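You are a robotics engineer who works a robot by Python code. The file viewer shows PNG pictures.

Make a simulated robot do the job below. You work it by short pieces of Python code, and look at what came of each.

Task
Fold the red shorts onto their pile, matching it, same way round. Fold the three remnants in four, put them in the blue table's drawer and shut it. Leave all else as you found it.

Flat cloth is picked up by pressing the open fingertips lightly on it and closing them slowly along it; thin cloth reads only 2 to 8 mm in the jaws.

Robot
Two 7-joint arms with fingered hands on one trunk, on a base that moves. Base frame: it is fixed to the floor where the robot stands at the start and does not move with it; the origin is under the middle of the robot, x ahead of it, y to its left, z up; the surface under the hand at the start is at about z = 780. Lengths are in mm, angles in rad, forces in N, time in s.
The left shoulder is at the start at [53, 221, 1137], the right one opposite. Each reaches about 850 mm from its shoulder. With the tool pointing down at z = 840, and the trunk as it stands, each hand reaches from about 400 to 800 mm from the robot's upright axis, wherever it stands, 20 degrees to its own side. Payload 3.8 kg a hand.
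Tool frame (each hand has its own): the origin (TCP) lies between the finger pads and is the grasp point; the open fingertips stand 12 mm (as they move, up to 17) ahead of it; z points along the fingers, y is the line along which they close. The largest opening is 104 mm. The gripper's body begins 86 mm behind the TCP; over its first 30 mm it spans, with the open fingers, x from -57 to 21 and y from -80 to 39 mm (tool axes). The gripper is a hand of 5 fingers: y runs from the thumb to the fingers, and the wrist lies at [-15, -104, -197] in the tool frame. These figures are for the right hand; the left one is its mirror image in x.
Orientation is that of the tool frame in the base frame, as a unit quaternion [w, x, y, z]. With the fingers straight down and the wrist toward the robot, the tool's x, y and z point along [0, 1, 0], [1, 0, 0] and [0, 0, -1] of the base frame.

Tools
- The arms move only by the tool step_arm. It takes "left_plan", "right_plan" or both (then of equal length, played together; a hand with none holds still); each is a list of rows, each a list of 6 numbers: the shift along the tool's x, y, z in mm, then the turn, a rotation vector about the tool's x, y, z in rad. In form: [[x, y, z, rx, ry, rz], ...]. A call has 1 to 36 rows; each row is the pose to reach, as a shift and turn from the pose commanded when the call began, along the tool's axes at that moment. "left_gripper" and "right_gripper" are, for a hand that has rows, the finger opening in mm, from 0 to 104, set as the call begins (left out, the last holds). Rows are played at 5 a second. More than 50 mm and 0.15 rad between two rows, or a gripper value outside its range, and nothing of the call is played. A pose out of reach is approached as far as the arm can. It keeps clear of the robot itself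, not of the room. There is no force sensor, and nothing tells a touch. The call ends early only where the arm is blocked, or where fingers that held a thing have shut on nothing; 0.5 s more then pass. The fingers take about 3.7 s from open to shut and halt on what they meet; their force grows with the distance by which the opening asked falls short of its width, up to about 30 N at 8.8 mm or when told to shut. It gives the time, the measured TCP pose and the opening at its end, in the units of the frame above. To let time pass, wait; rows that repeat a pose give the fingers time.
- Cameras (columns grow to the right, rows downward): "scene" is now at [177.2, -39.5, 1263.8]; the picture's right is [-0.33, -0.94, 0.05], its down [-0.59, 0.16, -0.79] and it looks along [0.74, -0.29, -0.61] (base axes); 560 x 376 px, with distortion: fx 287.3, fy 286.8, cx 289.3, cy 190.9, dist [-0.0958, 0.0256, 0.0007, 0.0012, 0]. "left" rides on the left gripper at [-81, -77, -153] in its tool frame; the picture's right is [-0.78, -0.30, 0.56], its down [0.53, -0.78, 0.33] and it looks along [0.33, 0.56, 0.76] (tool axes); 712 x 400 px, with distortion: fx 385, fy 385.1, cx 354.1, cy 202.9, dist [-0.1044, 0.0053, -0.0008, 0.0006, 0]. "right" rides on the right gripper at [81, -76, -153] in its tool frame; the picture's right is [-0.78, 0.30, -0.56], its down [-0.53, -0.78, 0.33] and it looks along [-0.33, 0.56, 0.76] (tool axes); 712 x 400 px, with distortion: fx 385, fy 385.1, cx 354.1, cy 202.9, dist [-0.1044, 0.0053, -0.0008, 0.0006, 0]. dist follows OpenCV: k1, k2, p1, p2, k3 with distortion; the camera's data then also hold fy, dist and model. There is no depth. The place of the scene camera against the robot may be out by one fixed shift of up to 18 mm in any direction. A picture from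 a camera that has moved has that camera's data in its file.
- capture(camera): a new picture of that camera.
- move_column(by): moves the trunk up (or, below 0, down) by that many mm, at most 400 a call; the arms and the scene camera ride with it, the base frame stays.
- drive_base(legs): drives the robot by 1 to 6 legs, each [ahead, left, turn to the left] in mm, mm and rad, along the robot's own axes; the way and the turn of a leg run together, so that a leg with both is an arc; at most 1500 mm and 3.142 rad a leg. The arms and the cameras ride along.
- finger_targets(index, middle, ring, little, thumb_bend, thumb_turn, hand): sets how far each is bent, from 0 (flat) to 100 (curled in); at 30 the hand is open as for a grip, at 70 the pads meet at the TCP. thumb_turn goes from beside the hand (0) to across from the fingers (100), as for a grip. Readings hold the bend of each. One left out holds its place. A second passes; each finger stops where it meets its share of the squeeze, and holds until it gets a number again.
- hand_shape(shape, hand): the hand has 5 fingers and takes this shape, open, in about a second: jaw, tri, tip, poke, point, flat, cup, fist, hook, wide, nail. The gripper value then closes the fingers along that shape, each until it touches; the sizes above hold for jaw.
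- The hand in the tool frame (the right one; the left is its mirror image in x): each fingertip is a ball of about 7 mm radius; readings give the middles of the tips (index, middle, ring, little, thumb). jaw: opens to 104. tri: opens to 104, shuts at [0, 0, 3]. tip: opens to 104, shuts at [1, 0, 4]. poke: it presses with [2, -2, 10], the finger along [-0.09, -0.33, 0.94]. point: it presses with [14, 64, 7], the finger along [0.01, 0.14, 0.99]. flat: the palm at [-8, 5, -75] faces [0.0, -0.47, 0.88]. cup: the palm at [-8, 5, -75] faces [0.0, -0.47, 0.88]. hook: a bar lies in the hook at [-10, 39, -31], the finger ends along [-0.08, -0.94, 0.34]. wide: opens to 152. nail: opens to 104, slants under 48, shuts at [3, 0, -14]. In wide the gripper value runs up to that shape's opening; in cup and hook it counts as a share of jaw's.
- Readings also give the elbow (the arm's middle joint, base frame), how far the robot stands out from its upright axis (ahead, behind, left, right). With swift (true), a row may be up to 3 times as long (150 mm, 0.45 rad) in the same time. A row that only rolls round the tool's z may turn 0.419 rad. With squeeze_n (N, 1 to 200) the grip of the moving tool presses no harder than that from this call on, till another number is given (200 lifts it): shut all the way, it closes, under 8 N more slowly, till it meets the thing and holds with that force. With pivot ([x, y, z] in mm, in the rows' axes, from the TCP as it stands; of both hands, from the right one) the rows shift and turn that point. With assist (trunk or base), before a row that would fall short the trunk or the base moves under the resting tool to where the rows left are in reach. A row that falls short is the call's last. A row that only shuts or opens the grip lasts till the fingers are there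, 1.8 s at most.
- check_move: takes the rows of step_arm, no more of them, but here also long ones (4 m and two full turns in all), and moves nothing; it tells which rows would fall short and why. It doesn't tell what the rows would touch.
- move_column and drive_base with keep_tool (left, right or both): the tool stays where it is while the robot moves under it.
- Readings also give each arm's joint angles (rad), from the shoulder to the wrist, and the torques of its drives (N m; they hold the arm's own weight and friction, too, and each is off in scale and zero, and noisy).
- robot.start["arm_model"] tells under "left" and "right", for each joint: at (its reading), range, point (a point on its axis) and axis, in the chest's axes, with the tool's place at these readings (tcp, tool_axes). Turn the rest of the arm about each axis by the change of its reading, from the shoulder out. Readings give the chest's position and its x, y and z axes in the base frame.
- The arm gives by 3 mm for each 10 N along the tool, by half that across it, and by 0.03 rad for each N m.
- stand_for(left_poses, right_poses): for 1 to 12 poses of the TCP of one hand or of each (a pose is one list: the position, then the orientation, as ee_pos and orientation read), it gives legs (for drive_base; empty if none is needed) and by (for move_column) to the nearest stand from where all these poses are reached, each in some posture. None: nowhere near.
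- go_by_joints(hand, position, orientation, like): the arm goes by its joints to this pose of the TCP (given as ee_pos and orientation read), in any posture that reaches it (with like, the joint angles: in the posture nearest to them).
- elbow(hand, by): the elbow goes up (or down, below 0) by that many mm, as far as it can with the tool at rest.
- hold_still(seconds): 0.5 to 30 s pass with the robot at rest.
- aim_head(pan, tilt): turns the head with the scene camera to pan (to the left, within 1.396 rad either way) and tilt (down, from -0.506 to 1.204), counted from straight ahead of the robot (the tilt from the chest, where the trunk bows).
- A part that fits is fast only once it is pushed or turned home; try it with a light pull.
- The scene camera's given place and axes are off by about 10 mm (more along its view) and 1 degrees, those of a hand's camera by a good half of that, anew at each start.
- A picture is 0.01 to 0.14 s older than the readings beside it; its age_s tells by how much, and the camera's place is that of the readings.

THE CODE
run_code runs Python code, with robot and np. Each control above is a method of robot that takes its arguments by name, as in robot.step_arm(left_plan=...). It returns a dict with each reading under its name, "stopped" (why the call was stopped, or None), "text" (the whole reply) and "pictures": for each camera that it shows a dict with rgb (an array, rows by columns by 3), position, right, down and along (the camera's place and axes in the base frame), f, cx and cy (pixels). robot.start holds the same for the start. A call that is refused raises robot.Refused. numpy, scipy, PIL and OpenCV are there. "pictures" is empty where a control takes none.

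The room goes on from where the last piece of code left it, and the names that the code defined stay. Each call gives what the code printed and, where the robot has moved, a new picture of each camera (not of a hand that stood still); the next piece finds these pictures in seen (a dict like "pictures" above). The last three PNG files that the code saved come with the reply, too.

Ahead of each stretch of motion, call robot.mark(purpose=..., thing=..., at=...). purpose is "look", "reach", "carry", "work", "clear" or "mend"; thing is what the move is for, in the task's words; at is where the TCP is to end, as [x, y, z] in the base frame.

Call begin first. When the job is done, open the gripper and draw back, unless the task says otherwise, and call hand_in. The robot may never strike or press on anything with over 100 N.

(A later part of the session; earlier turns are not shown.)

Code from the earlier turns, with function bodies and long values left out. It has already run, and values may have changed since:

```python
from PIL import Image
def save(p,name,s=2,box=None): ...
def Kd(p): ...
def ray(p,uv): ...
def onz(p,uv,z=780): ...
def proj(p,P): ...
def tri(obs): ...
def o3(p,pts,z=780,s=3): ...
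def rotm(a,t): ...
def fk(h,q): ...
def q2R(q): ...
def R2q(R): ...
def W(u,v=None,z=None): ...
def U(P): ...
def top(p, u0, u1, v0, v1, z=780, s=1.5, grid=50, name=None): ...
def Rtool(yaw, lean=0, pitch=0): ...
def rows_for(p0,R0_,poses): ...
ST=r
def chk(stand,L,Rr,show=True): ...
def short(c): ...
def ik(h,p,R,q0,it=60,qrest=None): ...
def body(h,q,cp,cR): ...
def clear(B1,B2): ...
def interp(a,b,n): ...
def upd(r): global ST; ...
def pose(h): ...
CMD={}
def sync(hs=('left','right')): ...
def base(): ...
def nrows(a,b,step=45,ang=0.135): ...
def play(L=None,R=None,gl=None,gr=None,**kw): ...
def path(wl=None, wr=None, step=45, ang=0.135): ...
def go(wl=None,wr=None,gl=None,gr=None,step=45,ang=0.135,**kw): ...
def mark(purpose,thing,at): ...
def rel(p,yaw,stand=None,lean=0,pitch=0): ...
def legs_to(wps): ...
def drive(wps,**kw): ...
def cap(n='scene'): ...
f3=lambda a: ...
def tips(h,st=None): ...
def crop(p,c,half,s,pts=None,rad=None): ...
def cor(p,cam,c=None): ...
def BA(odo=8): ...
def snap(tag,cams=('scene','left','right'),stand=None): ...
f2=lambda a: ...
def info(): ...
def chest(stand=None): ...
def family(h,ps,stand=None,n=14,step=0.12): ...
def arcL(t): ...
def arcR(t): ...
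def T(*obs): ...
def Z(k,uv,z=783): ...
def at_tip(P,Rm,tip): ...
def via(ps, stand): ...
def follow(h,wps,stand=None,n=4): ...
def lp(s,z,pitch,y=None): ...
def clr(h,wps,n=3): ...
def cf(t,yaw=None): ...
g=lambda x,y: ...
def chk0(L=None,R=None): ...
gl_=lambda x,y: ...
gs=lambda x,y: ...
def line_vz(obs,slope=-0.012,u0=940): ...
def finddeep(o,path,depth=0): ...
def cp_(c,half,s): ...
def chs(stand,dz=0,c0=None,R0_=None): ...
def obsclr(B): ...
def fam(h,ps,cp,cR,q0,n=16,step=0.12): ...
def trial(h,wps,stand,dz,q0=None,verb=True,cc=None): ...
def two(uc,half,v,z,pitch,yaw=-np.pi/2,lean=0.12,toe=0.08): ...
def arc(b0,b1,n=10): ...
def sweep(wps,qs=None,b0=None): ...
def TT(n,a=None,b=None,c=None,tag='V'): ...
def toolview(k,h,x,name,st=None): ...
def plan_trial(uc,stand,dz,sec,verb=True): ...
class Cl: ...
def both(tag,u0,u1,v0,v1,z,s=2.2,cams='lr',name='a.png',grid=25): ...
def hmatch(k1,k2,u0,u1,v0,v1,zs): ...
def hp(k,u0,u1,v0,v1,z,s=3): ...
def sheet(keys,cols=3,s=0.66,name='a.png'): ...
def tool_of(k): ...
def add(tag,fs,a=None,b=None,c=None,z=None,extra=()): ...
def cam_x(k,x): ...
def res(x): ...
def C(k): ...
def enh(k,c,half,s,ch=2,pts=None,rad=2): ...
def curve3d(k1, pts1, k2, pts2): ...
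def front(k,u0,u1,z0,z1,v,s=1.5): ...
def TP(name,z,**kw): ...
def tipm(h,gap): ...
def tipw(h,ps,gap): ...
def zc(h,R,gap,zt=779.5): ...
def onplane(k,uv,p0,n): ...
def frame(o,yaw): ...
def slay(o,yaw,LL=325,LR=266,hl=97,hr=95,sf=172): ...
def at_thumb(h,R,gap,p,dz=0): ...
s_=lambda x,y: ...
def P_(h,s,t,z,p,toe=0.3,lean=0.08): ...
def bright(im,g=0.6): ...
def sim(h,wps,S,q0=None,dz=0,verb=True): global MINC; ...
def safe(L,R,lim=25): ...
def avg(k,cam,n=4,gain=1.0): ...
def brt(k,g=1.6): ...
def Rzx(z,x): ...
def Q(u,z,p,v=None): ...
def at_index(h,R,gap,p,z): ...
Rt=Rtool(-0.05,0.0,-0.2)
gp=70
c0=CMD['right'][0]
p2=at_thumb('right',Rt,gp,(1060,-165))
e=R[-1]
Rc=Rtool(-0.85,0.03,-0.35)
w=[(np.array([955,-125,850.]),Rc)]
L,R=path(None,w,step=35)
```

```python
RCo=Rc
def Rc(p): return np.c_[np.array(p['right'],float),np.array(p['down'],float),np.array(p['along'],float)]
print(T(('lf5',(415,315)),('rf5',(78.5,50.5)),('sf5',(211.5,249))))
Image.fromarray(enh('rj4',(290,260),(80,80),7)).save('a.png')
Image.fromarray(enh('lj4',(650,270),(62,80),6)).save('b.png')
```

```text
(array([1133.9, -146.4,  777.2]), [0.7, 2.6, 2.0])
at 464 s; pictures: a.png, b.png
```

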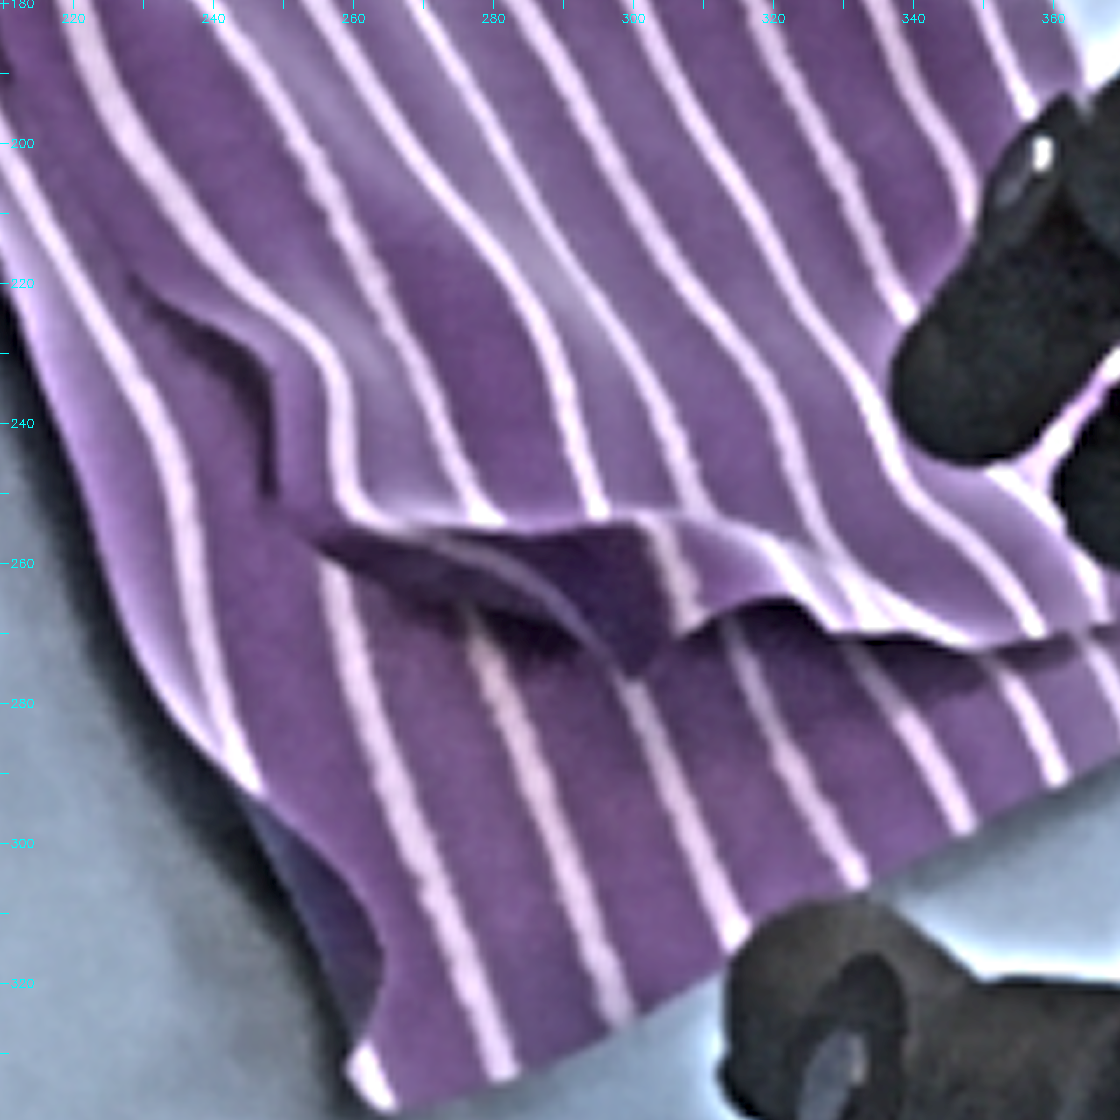

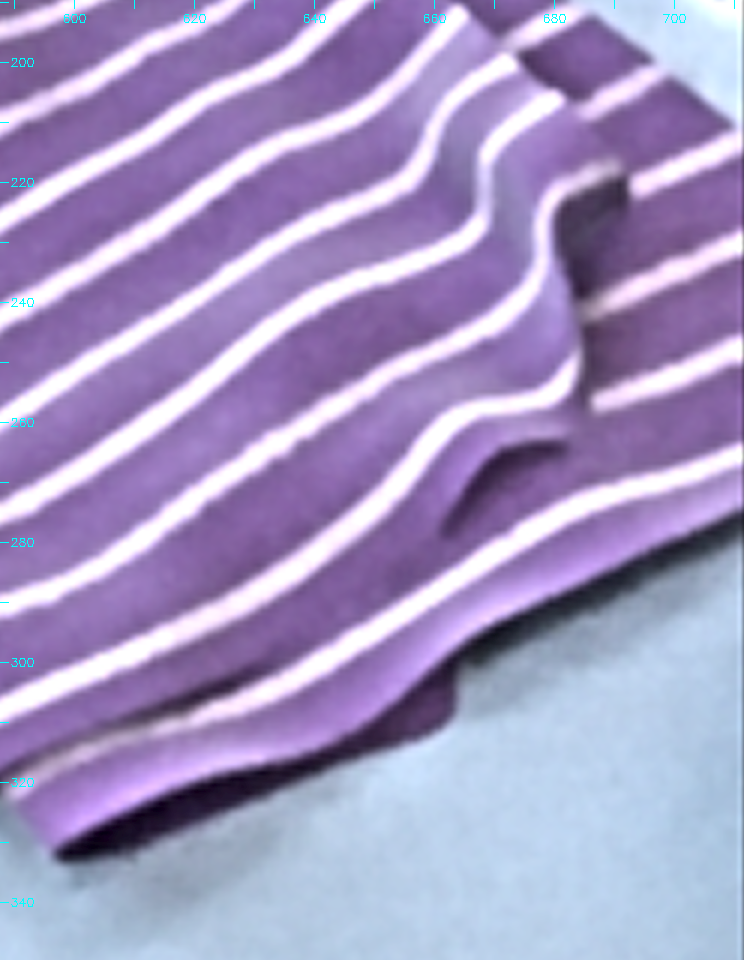

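```python
b_=cp_((290,260),(80,80),7);c_=cp_((650,270),(62,80),6)
TT('s2 end',None,(683,635),(618,170),tag='j4');TT('s3 end',None,(835,628),(560,97),tag='j4');TT('s4 end',None,(875,630),(515,60),tag='j4');TT('s5 end',None,(965,645),(465,10),tag='j4')
TT('ridge s1',None,(375,522),(577,355),tag='j4');TT('ridge s2',None,(650,517),(545,215),tag='j4')
print('tip',Z('rj4',b_(633,680),783))
Rs_=Rtool(-0.1,0.0,-0.45)
def thumb_at(p,R,gap,h='right'): return (np.array(p,float)-(tipm(h,gap)@R.T)[4],R)
w=[thumb_at((948,-172,812),Rs_,22),thumb_at((950,-174,788),Rs_,22),thumb_at((972,-175,788.3),Rs_,22)]
print(tipw('right',w[-1],22).round());sim('right',w,None)
```

```text
s2 end [ 980.3 -156.2  798.5] [0.6, 0.6]
s3 end [ 975.6 -172.1  799. ] [0.6, 0.6]
s4 end [ 974.3 -182.   796. ] [0.7, 0.7]
s5 end [ 970.  -196.8  792.2] [0.6, 0.6]
ridge s1 [1002.9 -139.6  790.2] [1.7, 1.7]
ridge s2 [ 992.2 -157.7  799.6] [0.8, 0.8]
tip [[ 982.4 -161.8  783. ]]
[[1006. -173.  803.]
 [1005. -190.  803.]
 [1002. -206.  807.]
 [ 996. -220.  819.]
 [ 972. -175.  788.]]
  r [ 963. -174.  823.] e 0 elb [ 490. -116. 1096.] wall 373 lever 483 axis 317 low 824 [ 1.58  0.79 -1.96  1.9   1.13 -0.06  0.17]
  r [ 965. -176.  799.] e 0 elb [ 498. -116. 1083.] wall 371 lever 489 axis 319 low 800 [ 1.53  0.76 -1.96  1.84  1.11 -0.02  0.16]
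  r [ 987. -177.  799.] e 0 elb [ 513. -119. 1070.] wall 349 lever 474 axis 323 low 800 [ 1.48  0.7  -1.89  1.79  1.1  -0.07  0.16]
at 464 s; pictures: none, as the robot has not moved
```

```python
Rs_=Rtool(-0.15,0.0,-0.5)
w=[thumb_at((946,-168,815),Rs_,30),thumb_at((950,-173,789),Rs_,30),thumb_at((970,-176,788.7),Rs_,30),thumb_at((984,-177,790),Rs_,30)]
L,R=path(None,w,step=[25,13,10,7]);safe(None,R)
r=play(None,R,gr=30)
snap('j5')
Image.fromarray(enh('rj5',(300,290),(100,90),5)).save('a.png')
Image.fromarray(enh('lj5',(650,230),(62,90),6)).save('b.png')
```

```text
right at [1001.6 -180.2  803.6] err [-0.6 -0.5  0.4] rot 0.009 gap 28.6 elbow [ 512. -108. 1039.]
at 467 s; pictures: scene, right, a.png, b.png
```

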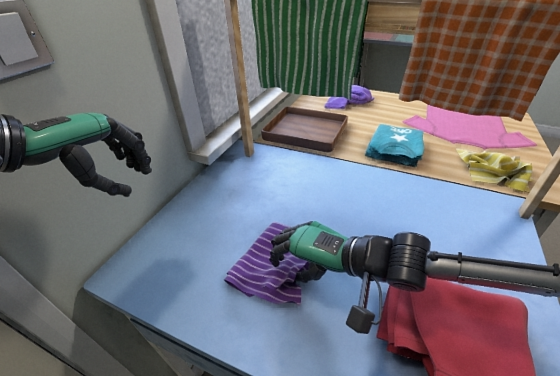

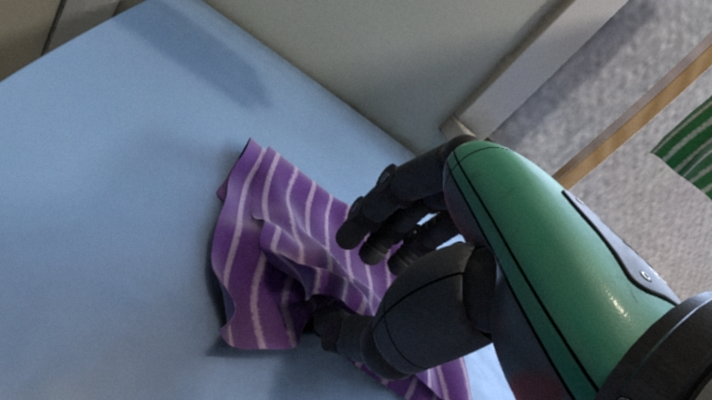

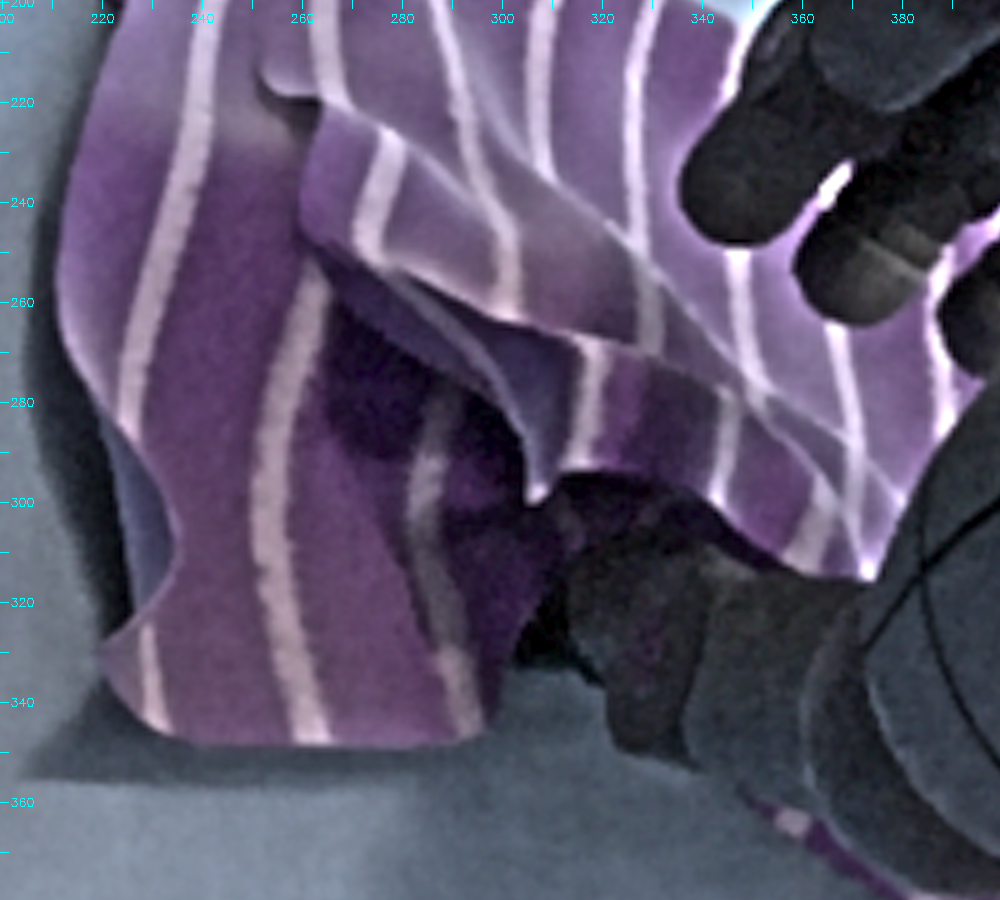

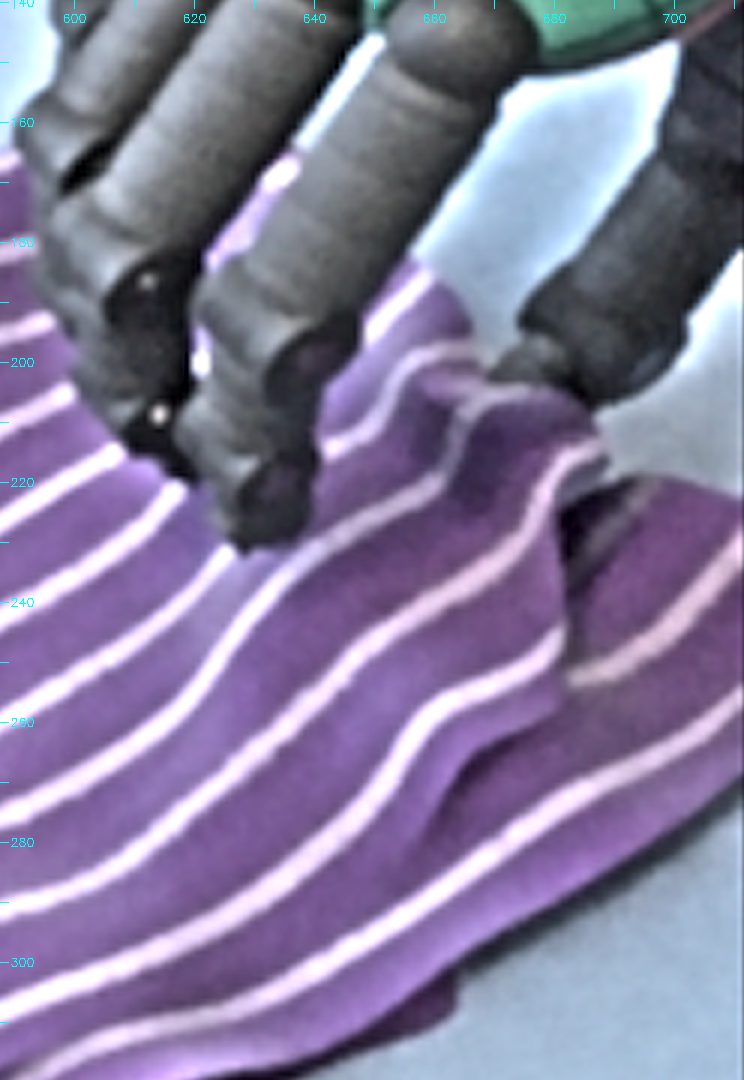

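```python
th=(984,-177,789.0)
R=[thumb_at(th,Rtool(-0.15,0,p),29) for p in(-0.41,-0.32,-0.23)]
r=play(None,R)
R=[thumb_at(th,Rtool(-0.15,0,-0.23),max(29-5.6*k,0)) for k in range(1,7)];R+=[R[-1]]
r=play(None,R,gr=0,squeeze_n=15)
print(ST['right_fingertips'],ST['right_bend'])
c0=CMD['right'][0]
R=[(c0+[1,0,9],Rtool(-0.15,0,-0.25)),(c0+[6,-1,22],Rtool(-0.15,0,-0.27)),(c0+[14,-2,38],Rtool(-0.15,0,-0.3)),(c0+[26,-4,55],Rtool(-0.15,0,-0.3))]
r=play(None,R)
snap('j6')
Image.fromarray(enh('rj6',(300,270),(130,120),4)).save('a.png')
Image.fromarray(enh('lj6',(610,230),(102,120),4)).save('b.png')
Image.fromarray(crop(C('sj6'),(275,255),(60,55),8)).save('c.png')
```

```text
right at [1003.9 -180.4  796.9] err [-0.6 -0.3  0.2] rot 0.008 gap 28.6 elbow [ 560. -136. 1104.]
right at [ 990.9 -178.   796.1] err [ 0.3 -0.   2.7] rot 0.005 gap 0.0 elbow [ 547. -134. 1102.]
[[6.4, 5.7, 5.5], [-11.7, 4.8, 5.0], [-27.1, -0.4, 0.5], [-43.2, 1.9, -11.8], [0.0, -9.1, 4.8]] [67.0, 70.0, 72.0, 72.0, 70.0, 100.0]
right at [1016.2 -182.1  848.5] err [-0.4 -0.1  0.1] rot 0.011 gap 0.0 elbow [ 551. -137. 1120.]
at 471 s; pictures: scene, right, a.png, b.png, c.png
```

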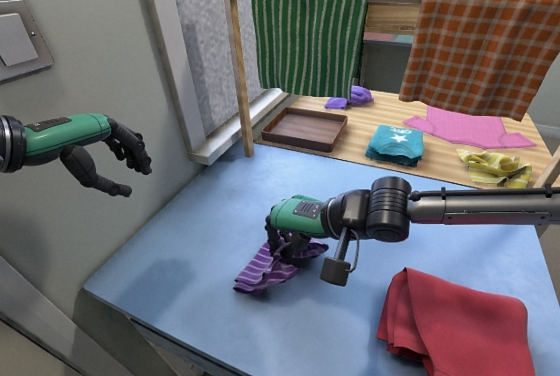

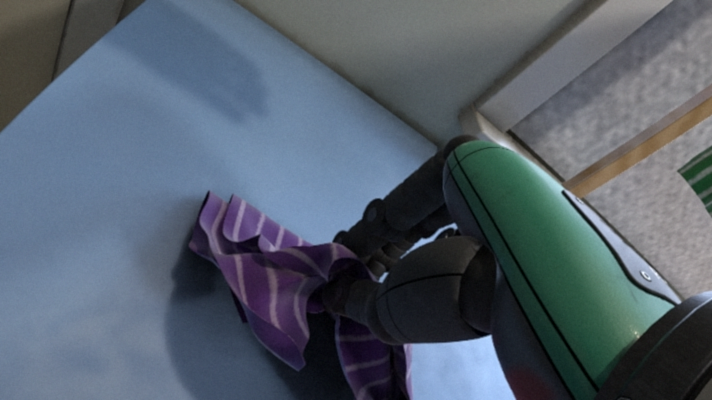

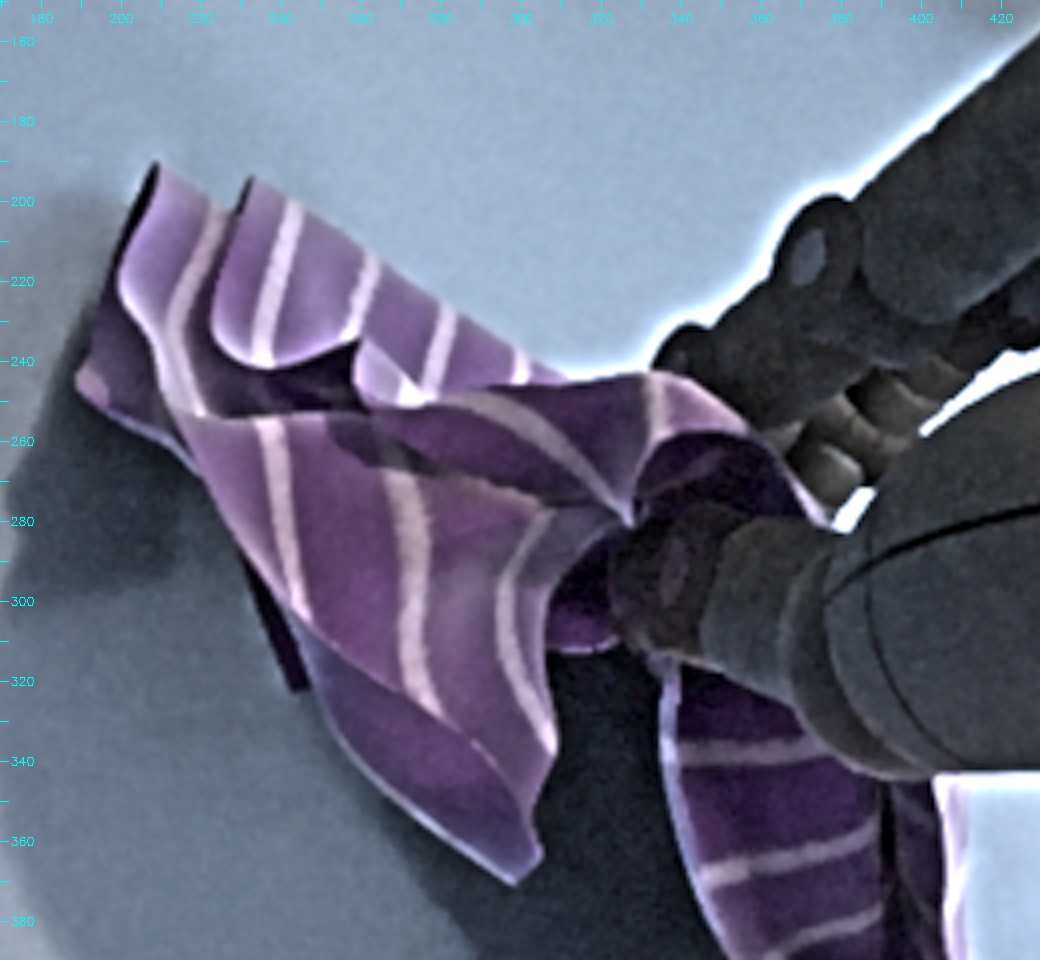

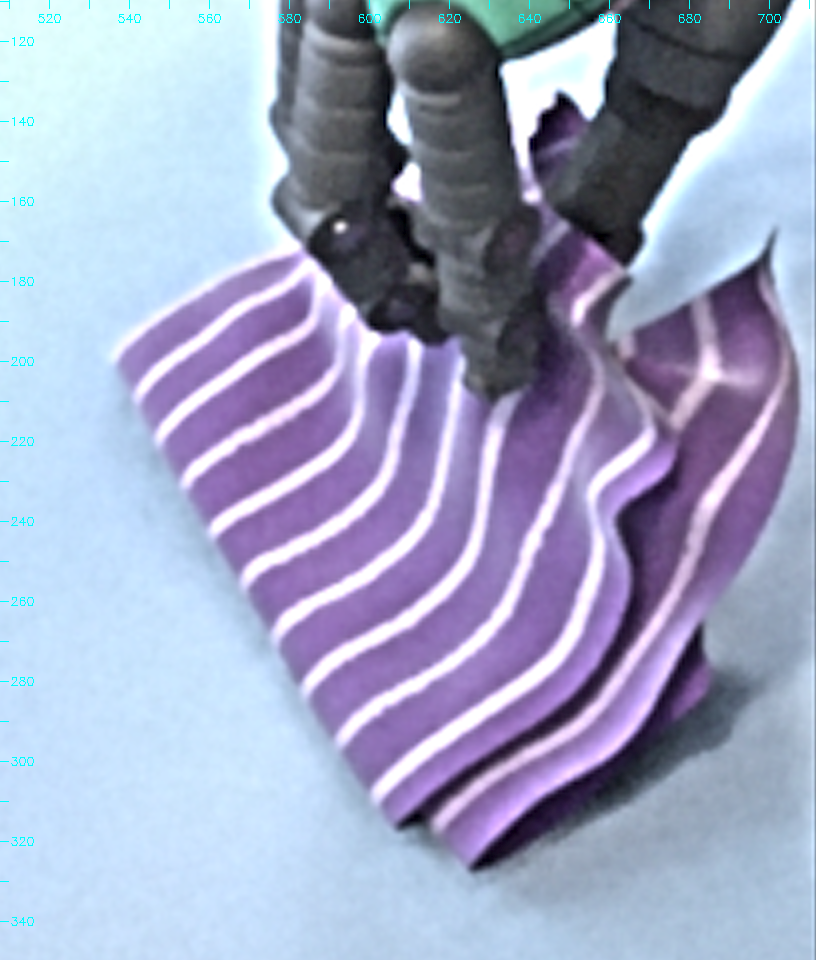

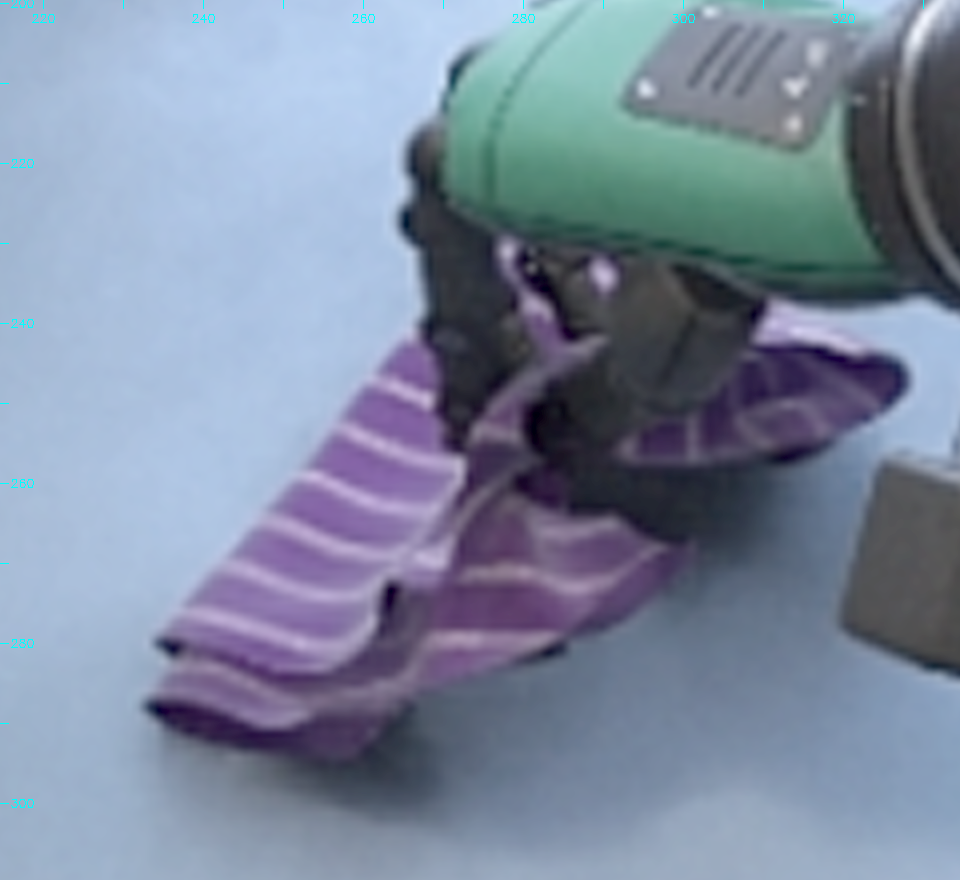

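```python
R=[(c0+[17,-3,44],Rtool(-0.15,0,-0.3)),(c0+[10,-1,34],Rtool(-0.15,0,-0.3))]
r=play(None,R)
r=upd(robot.finger_targets(thumb_bend=65,index=67,middle=69,hand='right'))
print(ST['right_fingertips'],ST['right_bend'])
snap('j7')
Image.fromarray(enh('rj7',(300,270),(130,120),4)).save('a.png')
Image.fromarray(crop(C('sj7'),(280,260),(60,55),8)).save('c.png')
```

```text
right at [ 999.8 -178.8  828. ] err [-0.8  0.2  0.6] rot 0.007 gap 0.0 elbow [ 537. -132. 1106.]
[[5.9, 14.4, 6.8], [-11.2, 8.7, 4.0], [-26.9, -0.8, 1.1], [-43.2, 1.9, -11.8], [-2.9, -13.6, 3.1]] [59.0, 68.0, 72.0, 72.0, 65.0, 100.0]
at 473 s; pictures: scene, right, a.png, c.png
```

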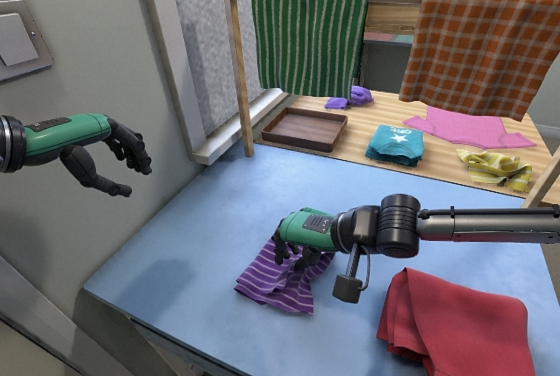

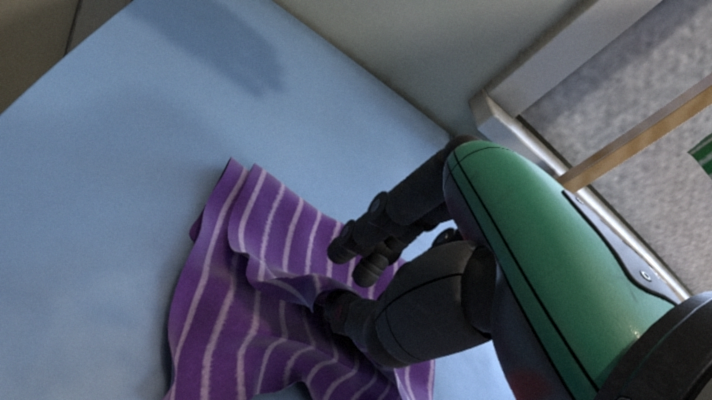

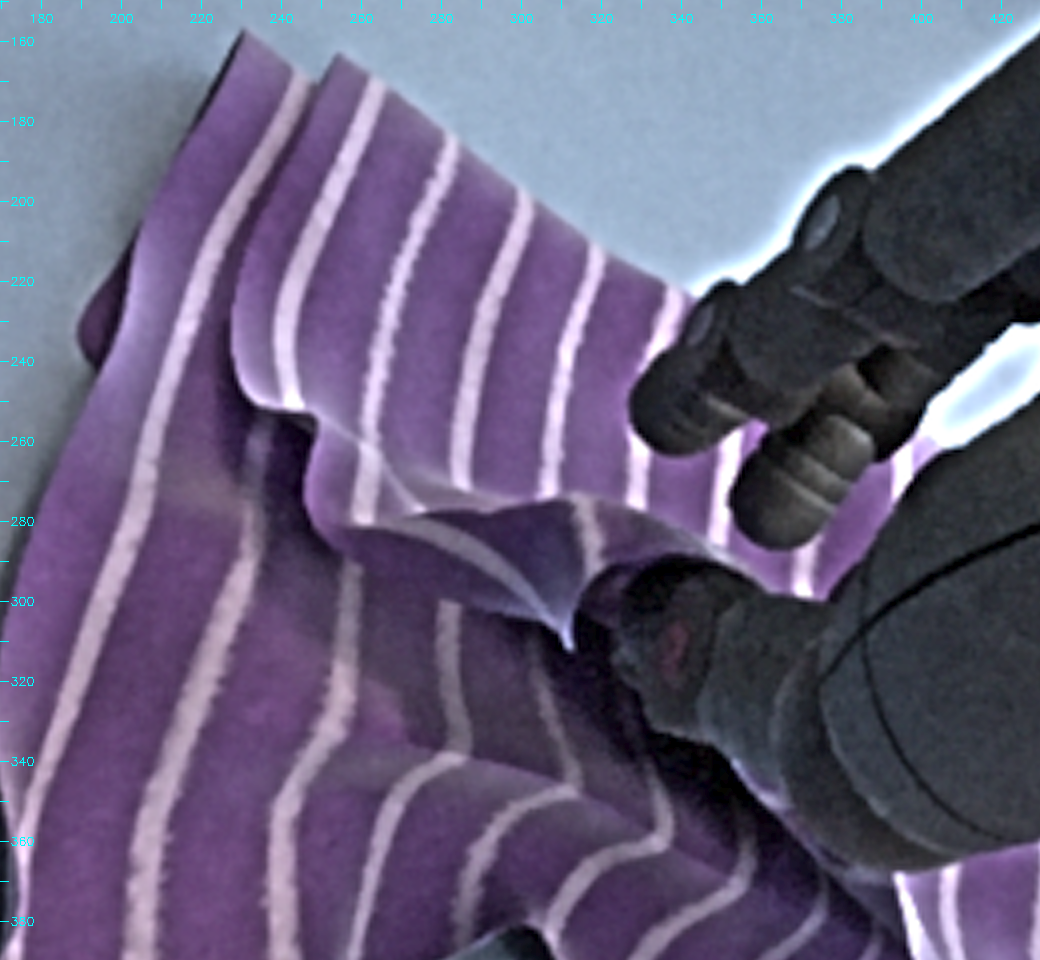

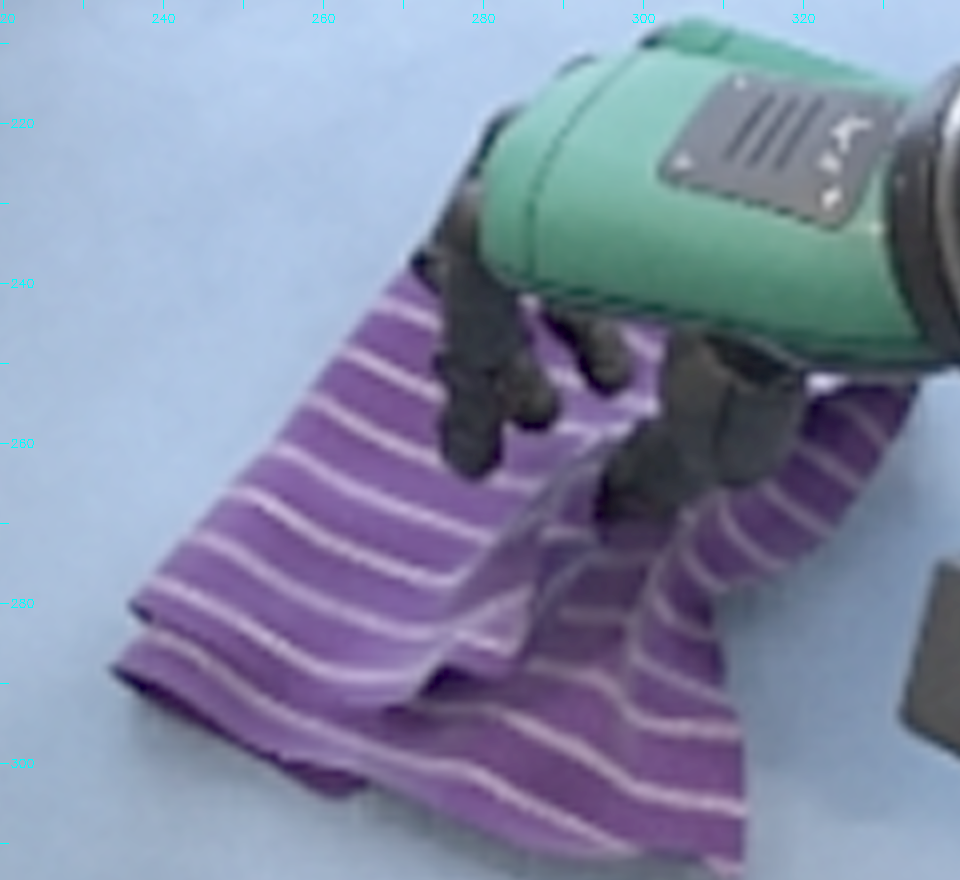

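```python
c1=CMD['right'][0].copy();R1_=Rtool(-0.15,0,-0.3);R2_=Rtool(-0.3,0,-0.4)
R=[(c1+[5,1,-5],R1_),(c1+[9,7,-7],Rtool(-0.2,0,-0.34)),(c1+[11,14,-7],Rtool(-0.25,0,-0.37)),(c1+[12,20,-7],R2_)]
r=play(None,R)
snap('j8')
Image.fromarray(enh('rj8',(300,280),(100,100),5)).save('a.png')
Image.fromarray(enh('lj8',(640,240),(72,100),5)).save('b.png')
Image.fromarray(crop(C('sj8'),(280,270),(50,45),10)).save('c.png')
```

```text
right at [1012.7 -159.   821.3] err [ 0.1 -0.   0.9] rot 0.006 gap 13.3 elbow [ 520. -104. 1023.]
at 475 s; pictures: scene, right, a.png, b.png, c.png
```

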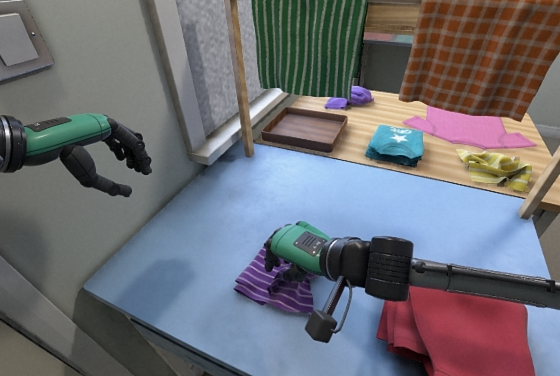

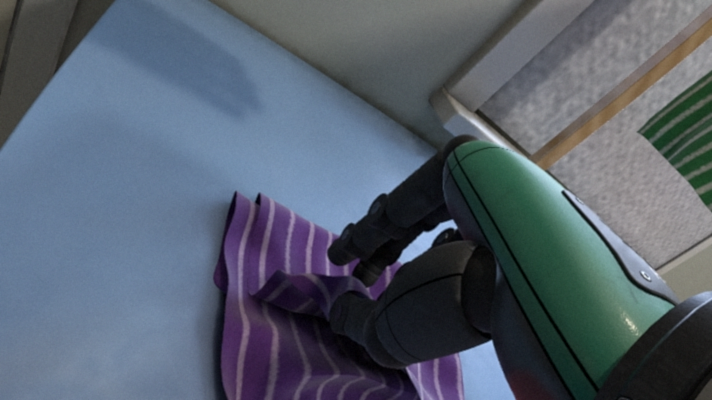

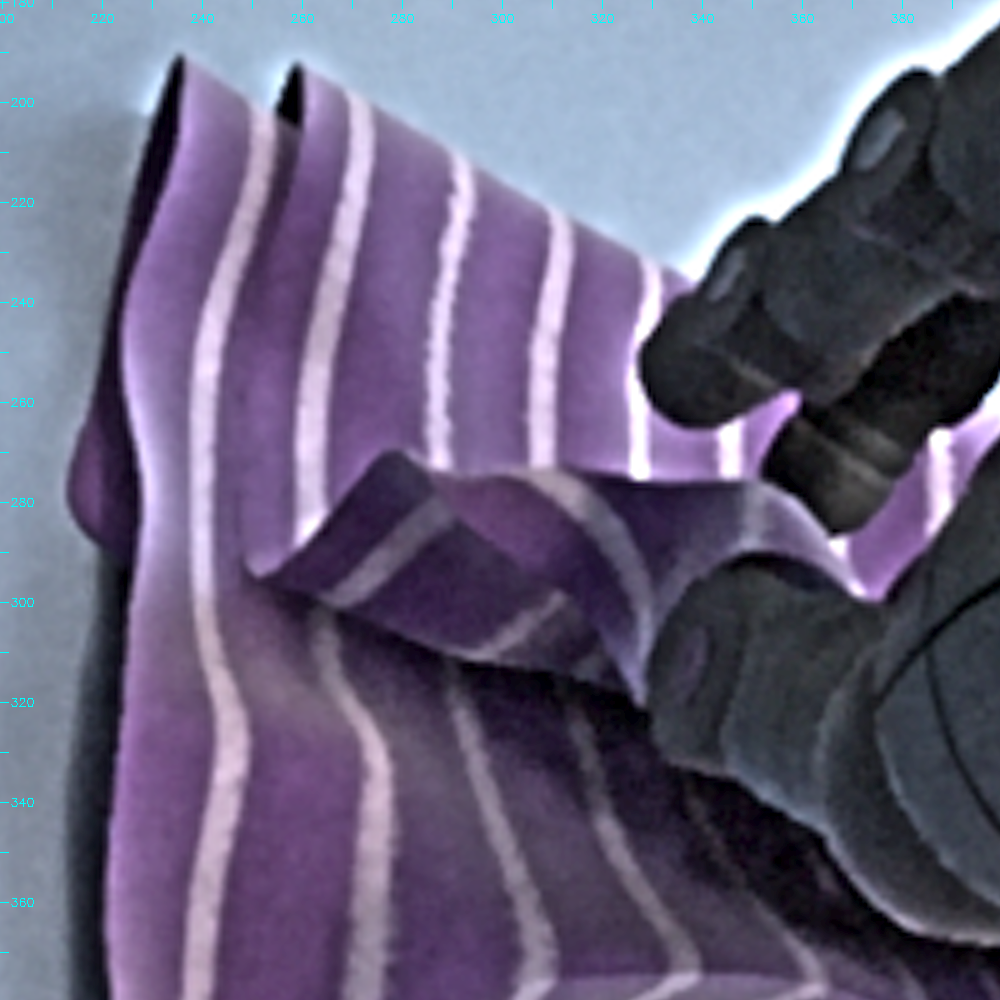

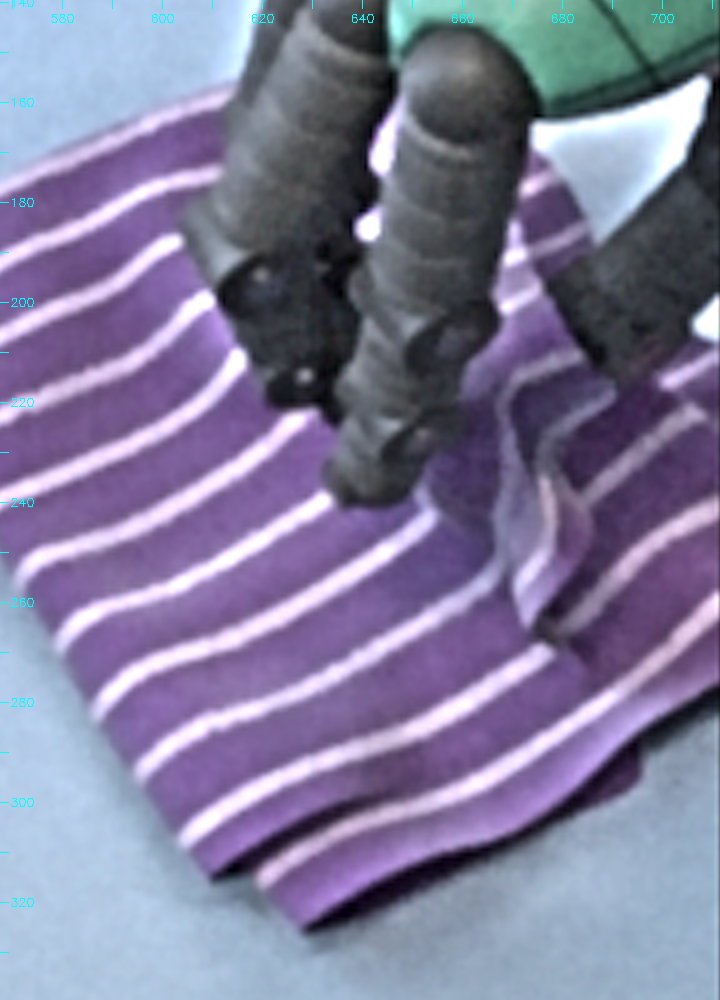

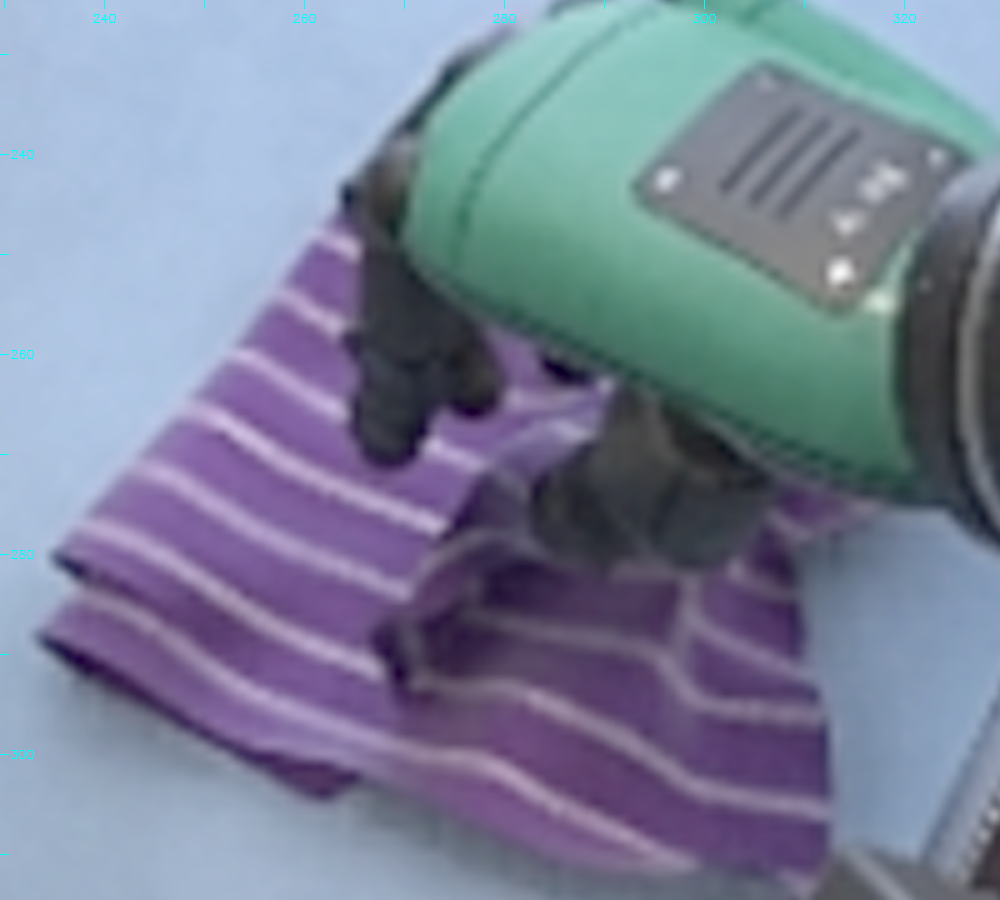

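```python
c2=CMD['right'][0].copy()
r=play(None,[(c2+[0,2,-1],R2_),(c2+[0,4,-2],R2_),(c2+[-1,5,-2],R2_),(c2+[-2,5,-2],R2_)],gr=0,squeeze_n=10)
print(ST['right_fingertips'],ST['right_bend'])
R3_=Rtool(-0.5,0,-0.5)
L,R=path(None,[(np.array([992,-142,812.]),Rtool(-0.42,0,-0.46)),(np.array([975,-130,803.]),R3_)],step=9)
sim('right',R[-1:],None);safe(None,R)
r=play(None,R)
snap('j9')
Image.fromarray(enh('rj9',(280,260),(130,120),4)).save('a.png')
Image.fromarray(enh('lj9',(630,250),(82,110),5)).save('b.png')
Image.fromarray(crop(C('sj9'),(285,275),(60,55),8)).save('c.png')
```

```text
right at [1010.5 -153.7  818.6] err [-0.1  0.3  0.2] rot 0.005 gap 0.0 elbow [ 518. -102. 1020.]
[[7.6, 1.9, 4.2], [-10.6, 1.3, 4.9], [-26.9, -0.8, 1.1], [-43.2, 1.9, -11.8], [-0.1, -6.7, 3.9]] [70.0, 71.0, 72.0, 72.0, 70.0, 100.0]
  r [ 975. -130.  803.] e 0 elb [477. -44. 962.] wall 369 lever 447 axis 240 low 805 [ 0.82  0.76 -1.37  2.12 -0.09 -0.64  1.02]
right at [ 974.7 -130.3  804.4] err [-0.3 -0.3  1.4] rot 0.004 gap 0.0 elbow [477. -48. 965.]
at 478 s; pictures: scene, right, a.png, b.png, c.png
```

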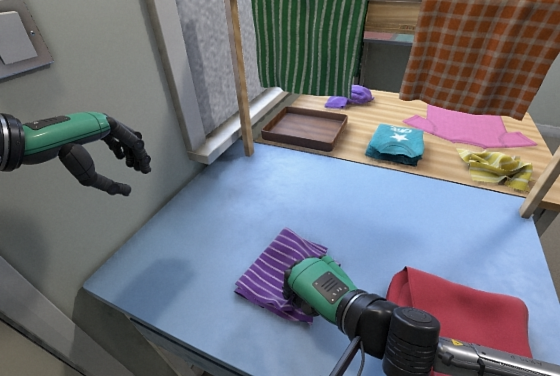

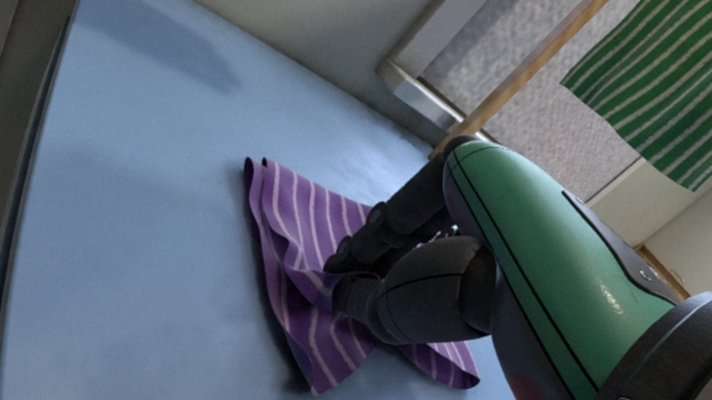

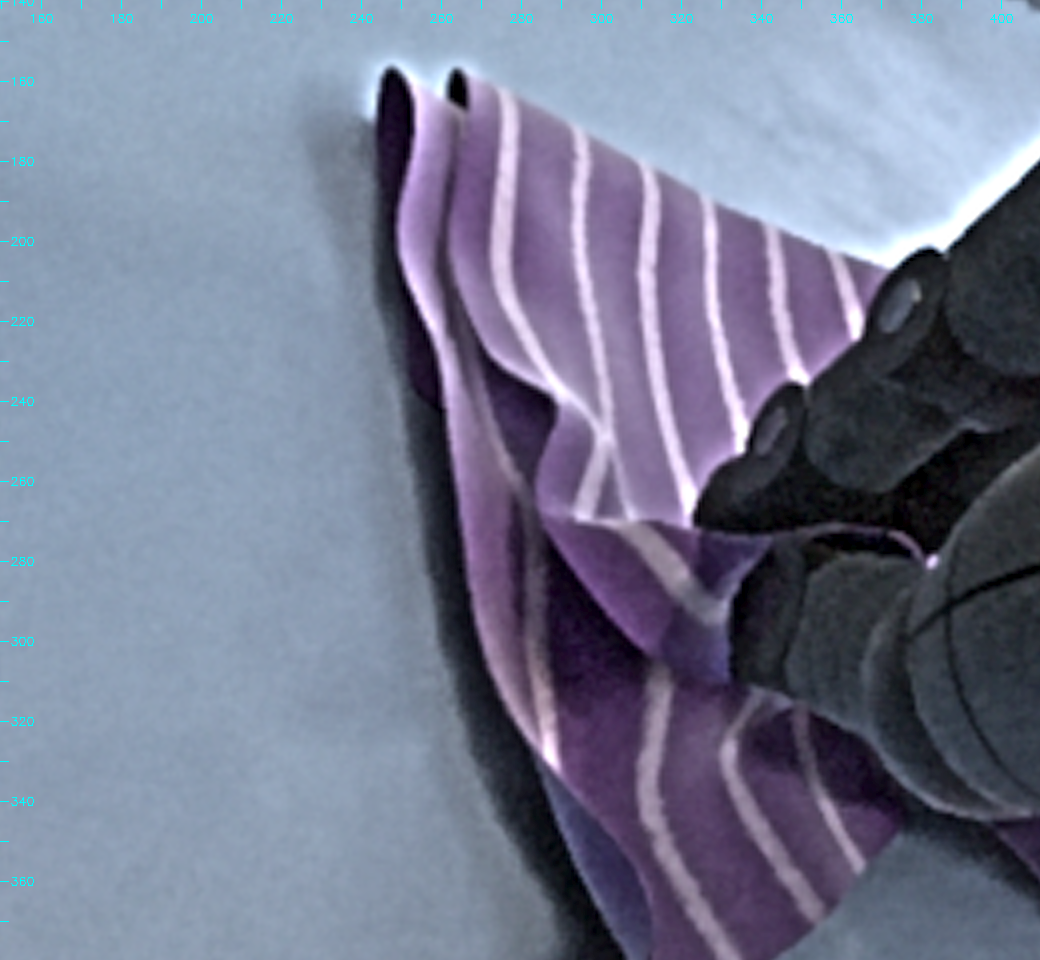

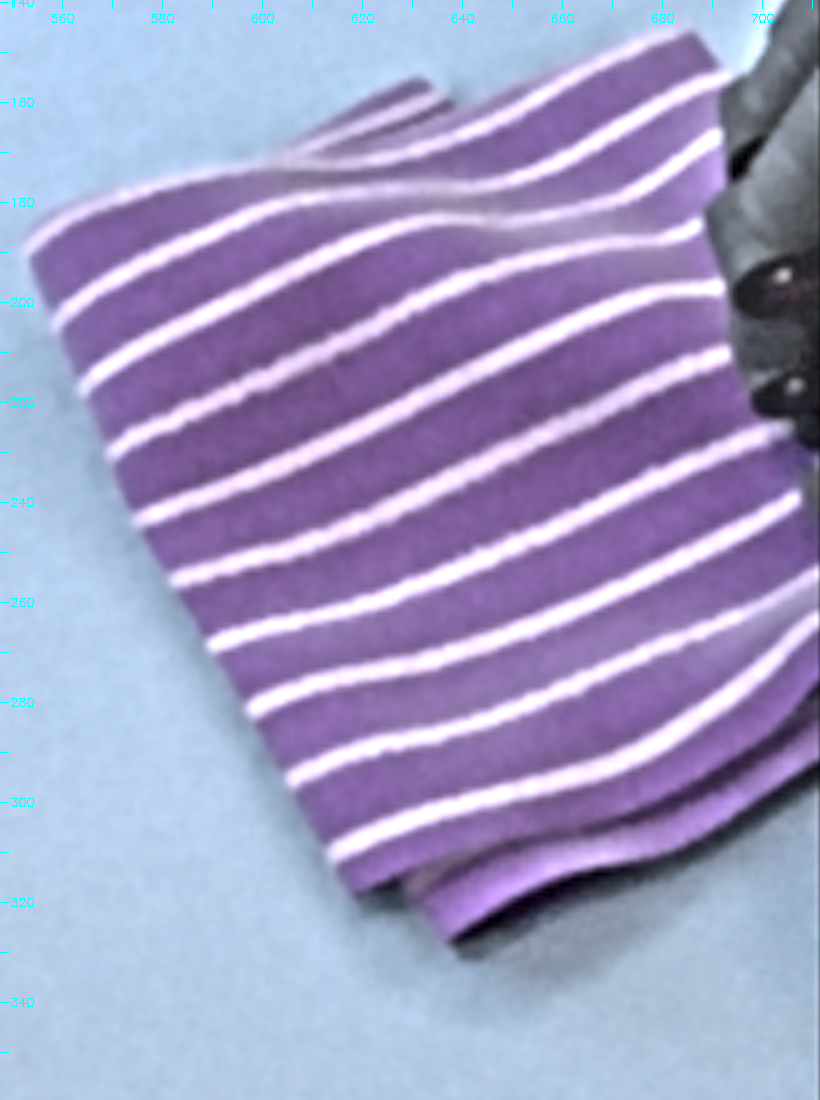

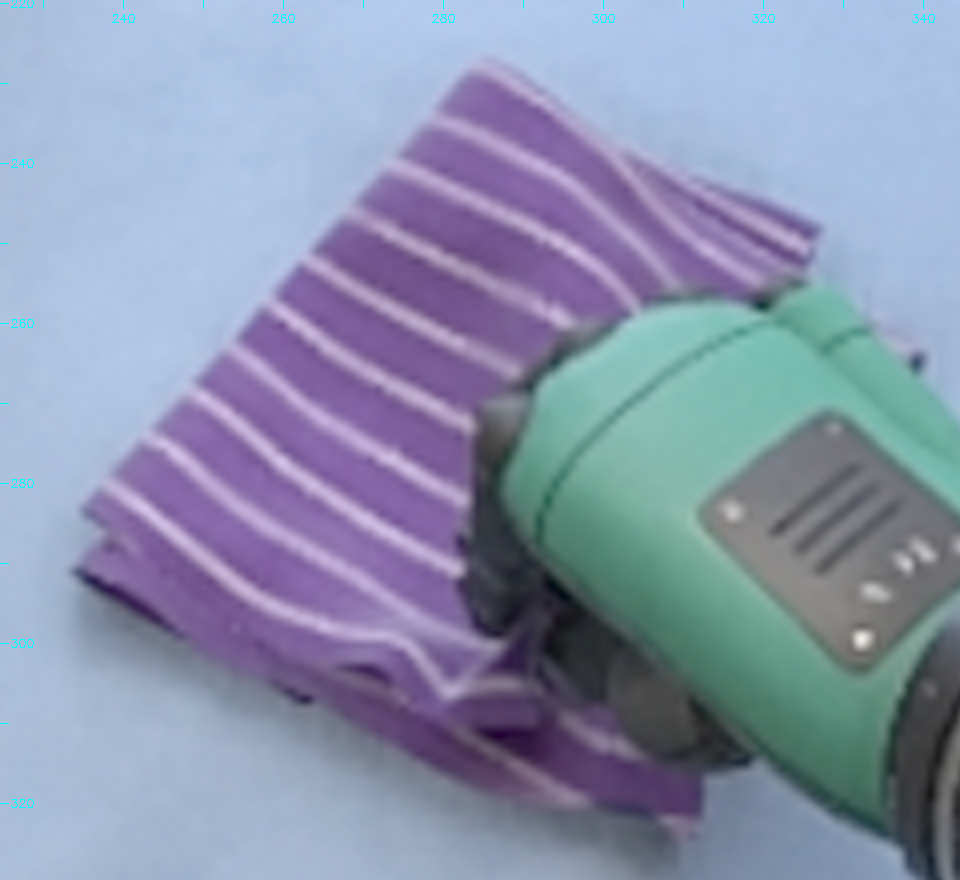

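```python
Image.fromarray(np.hstack([top(C('lj9'),890,1120,-310,-70,z=788,s=3),top(C('sj9'),890,1120,-310,-70,z=788,s=3)])).save('a.png')
top(C('rj9'),890,1120,-310,-70,z=786,s=3,name='b.png')
```

```text
at 478 s; pictures: a.png, b.png
```

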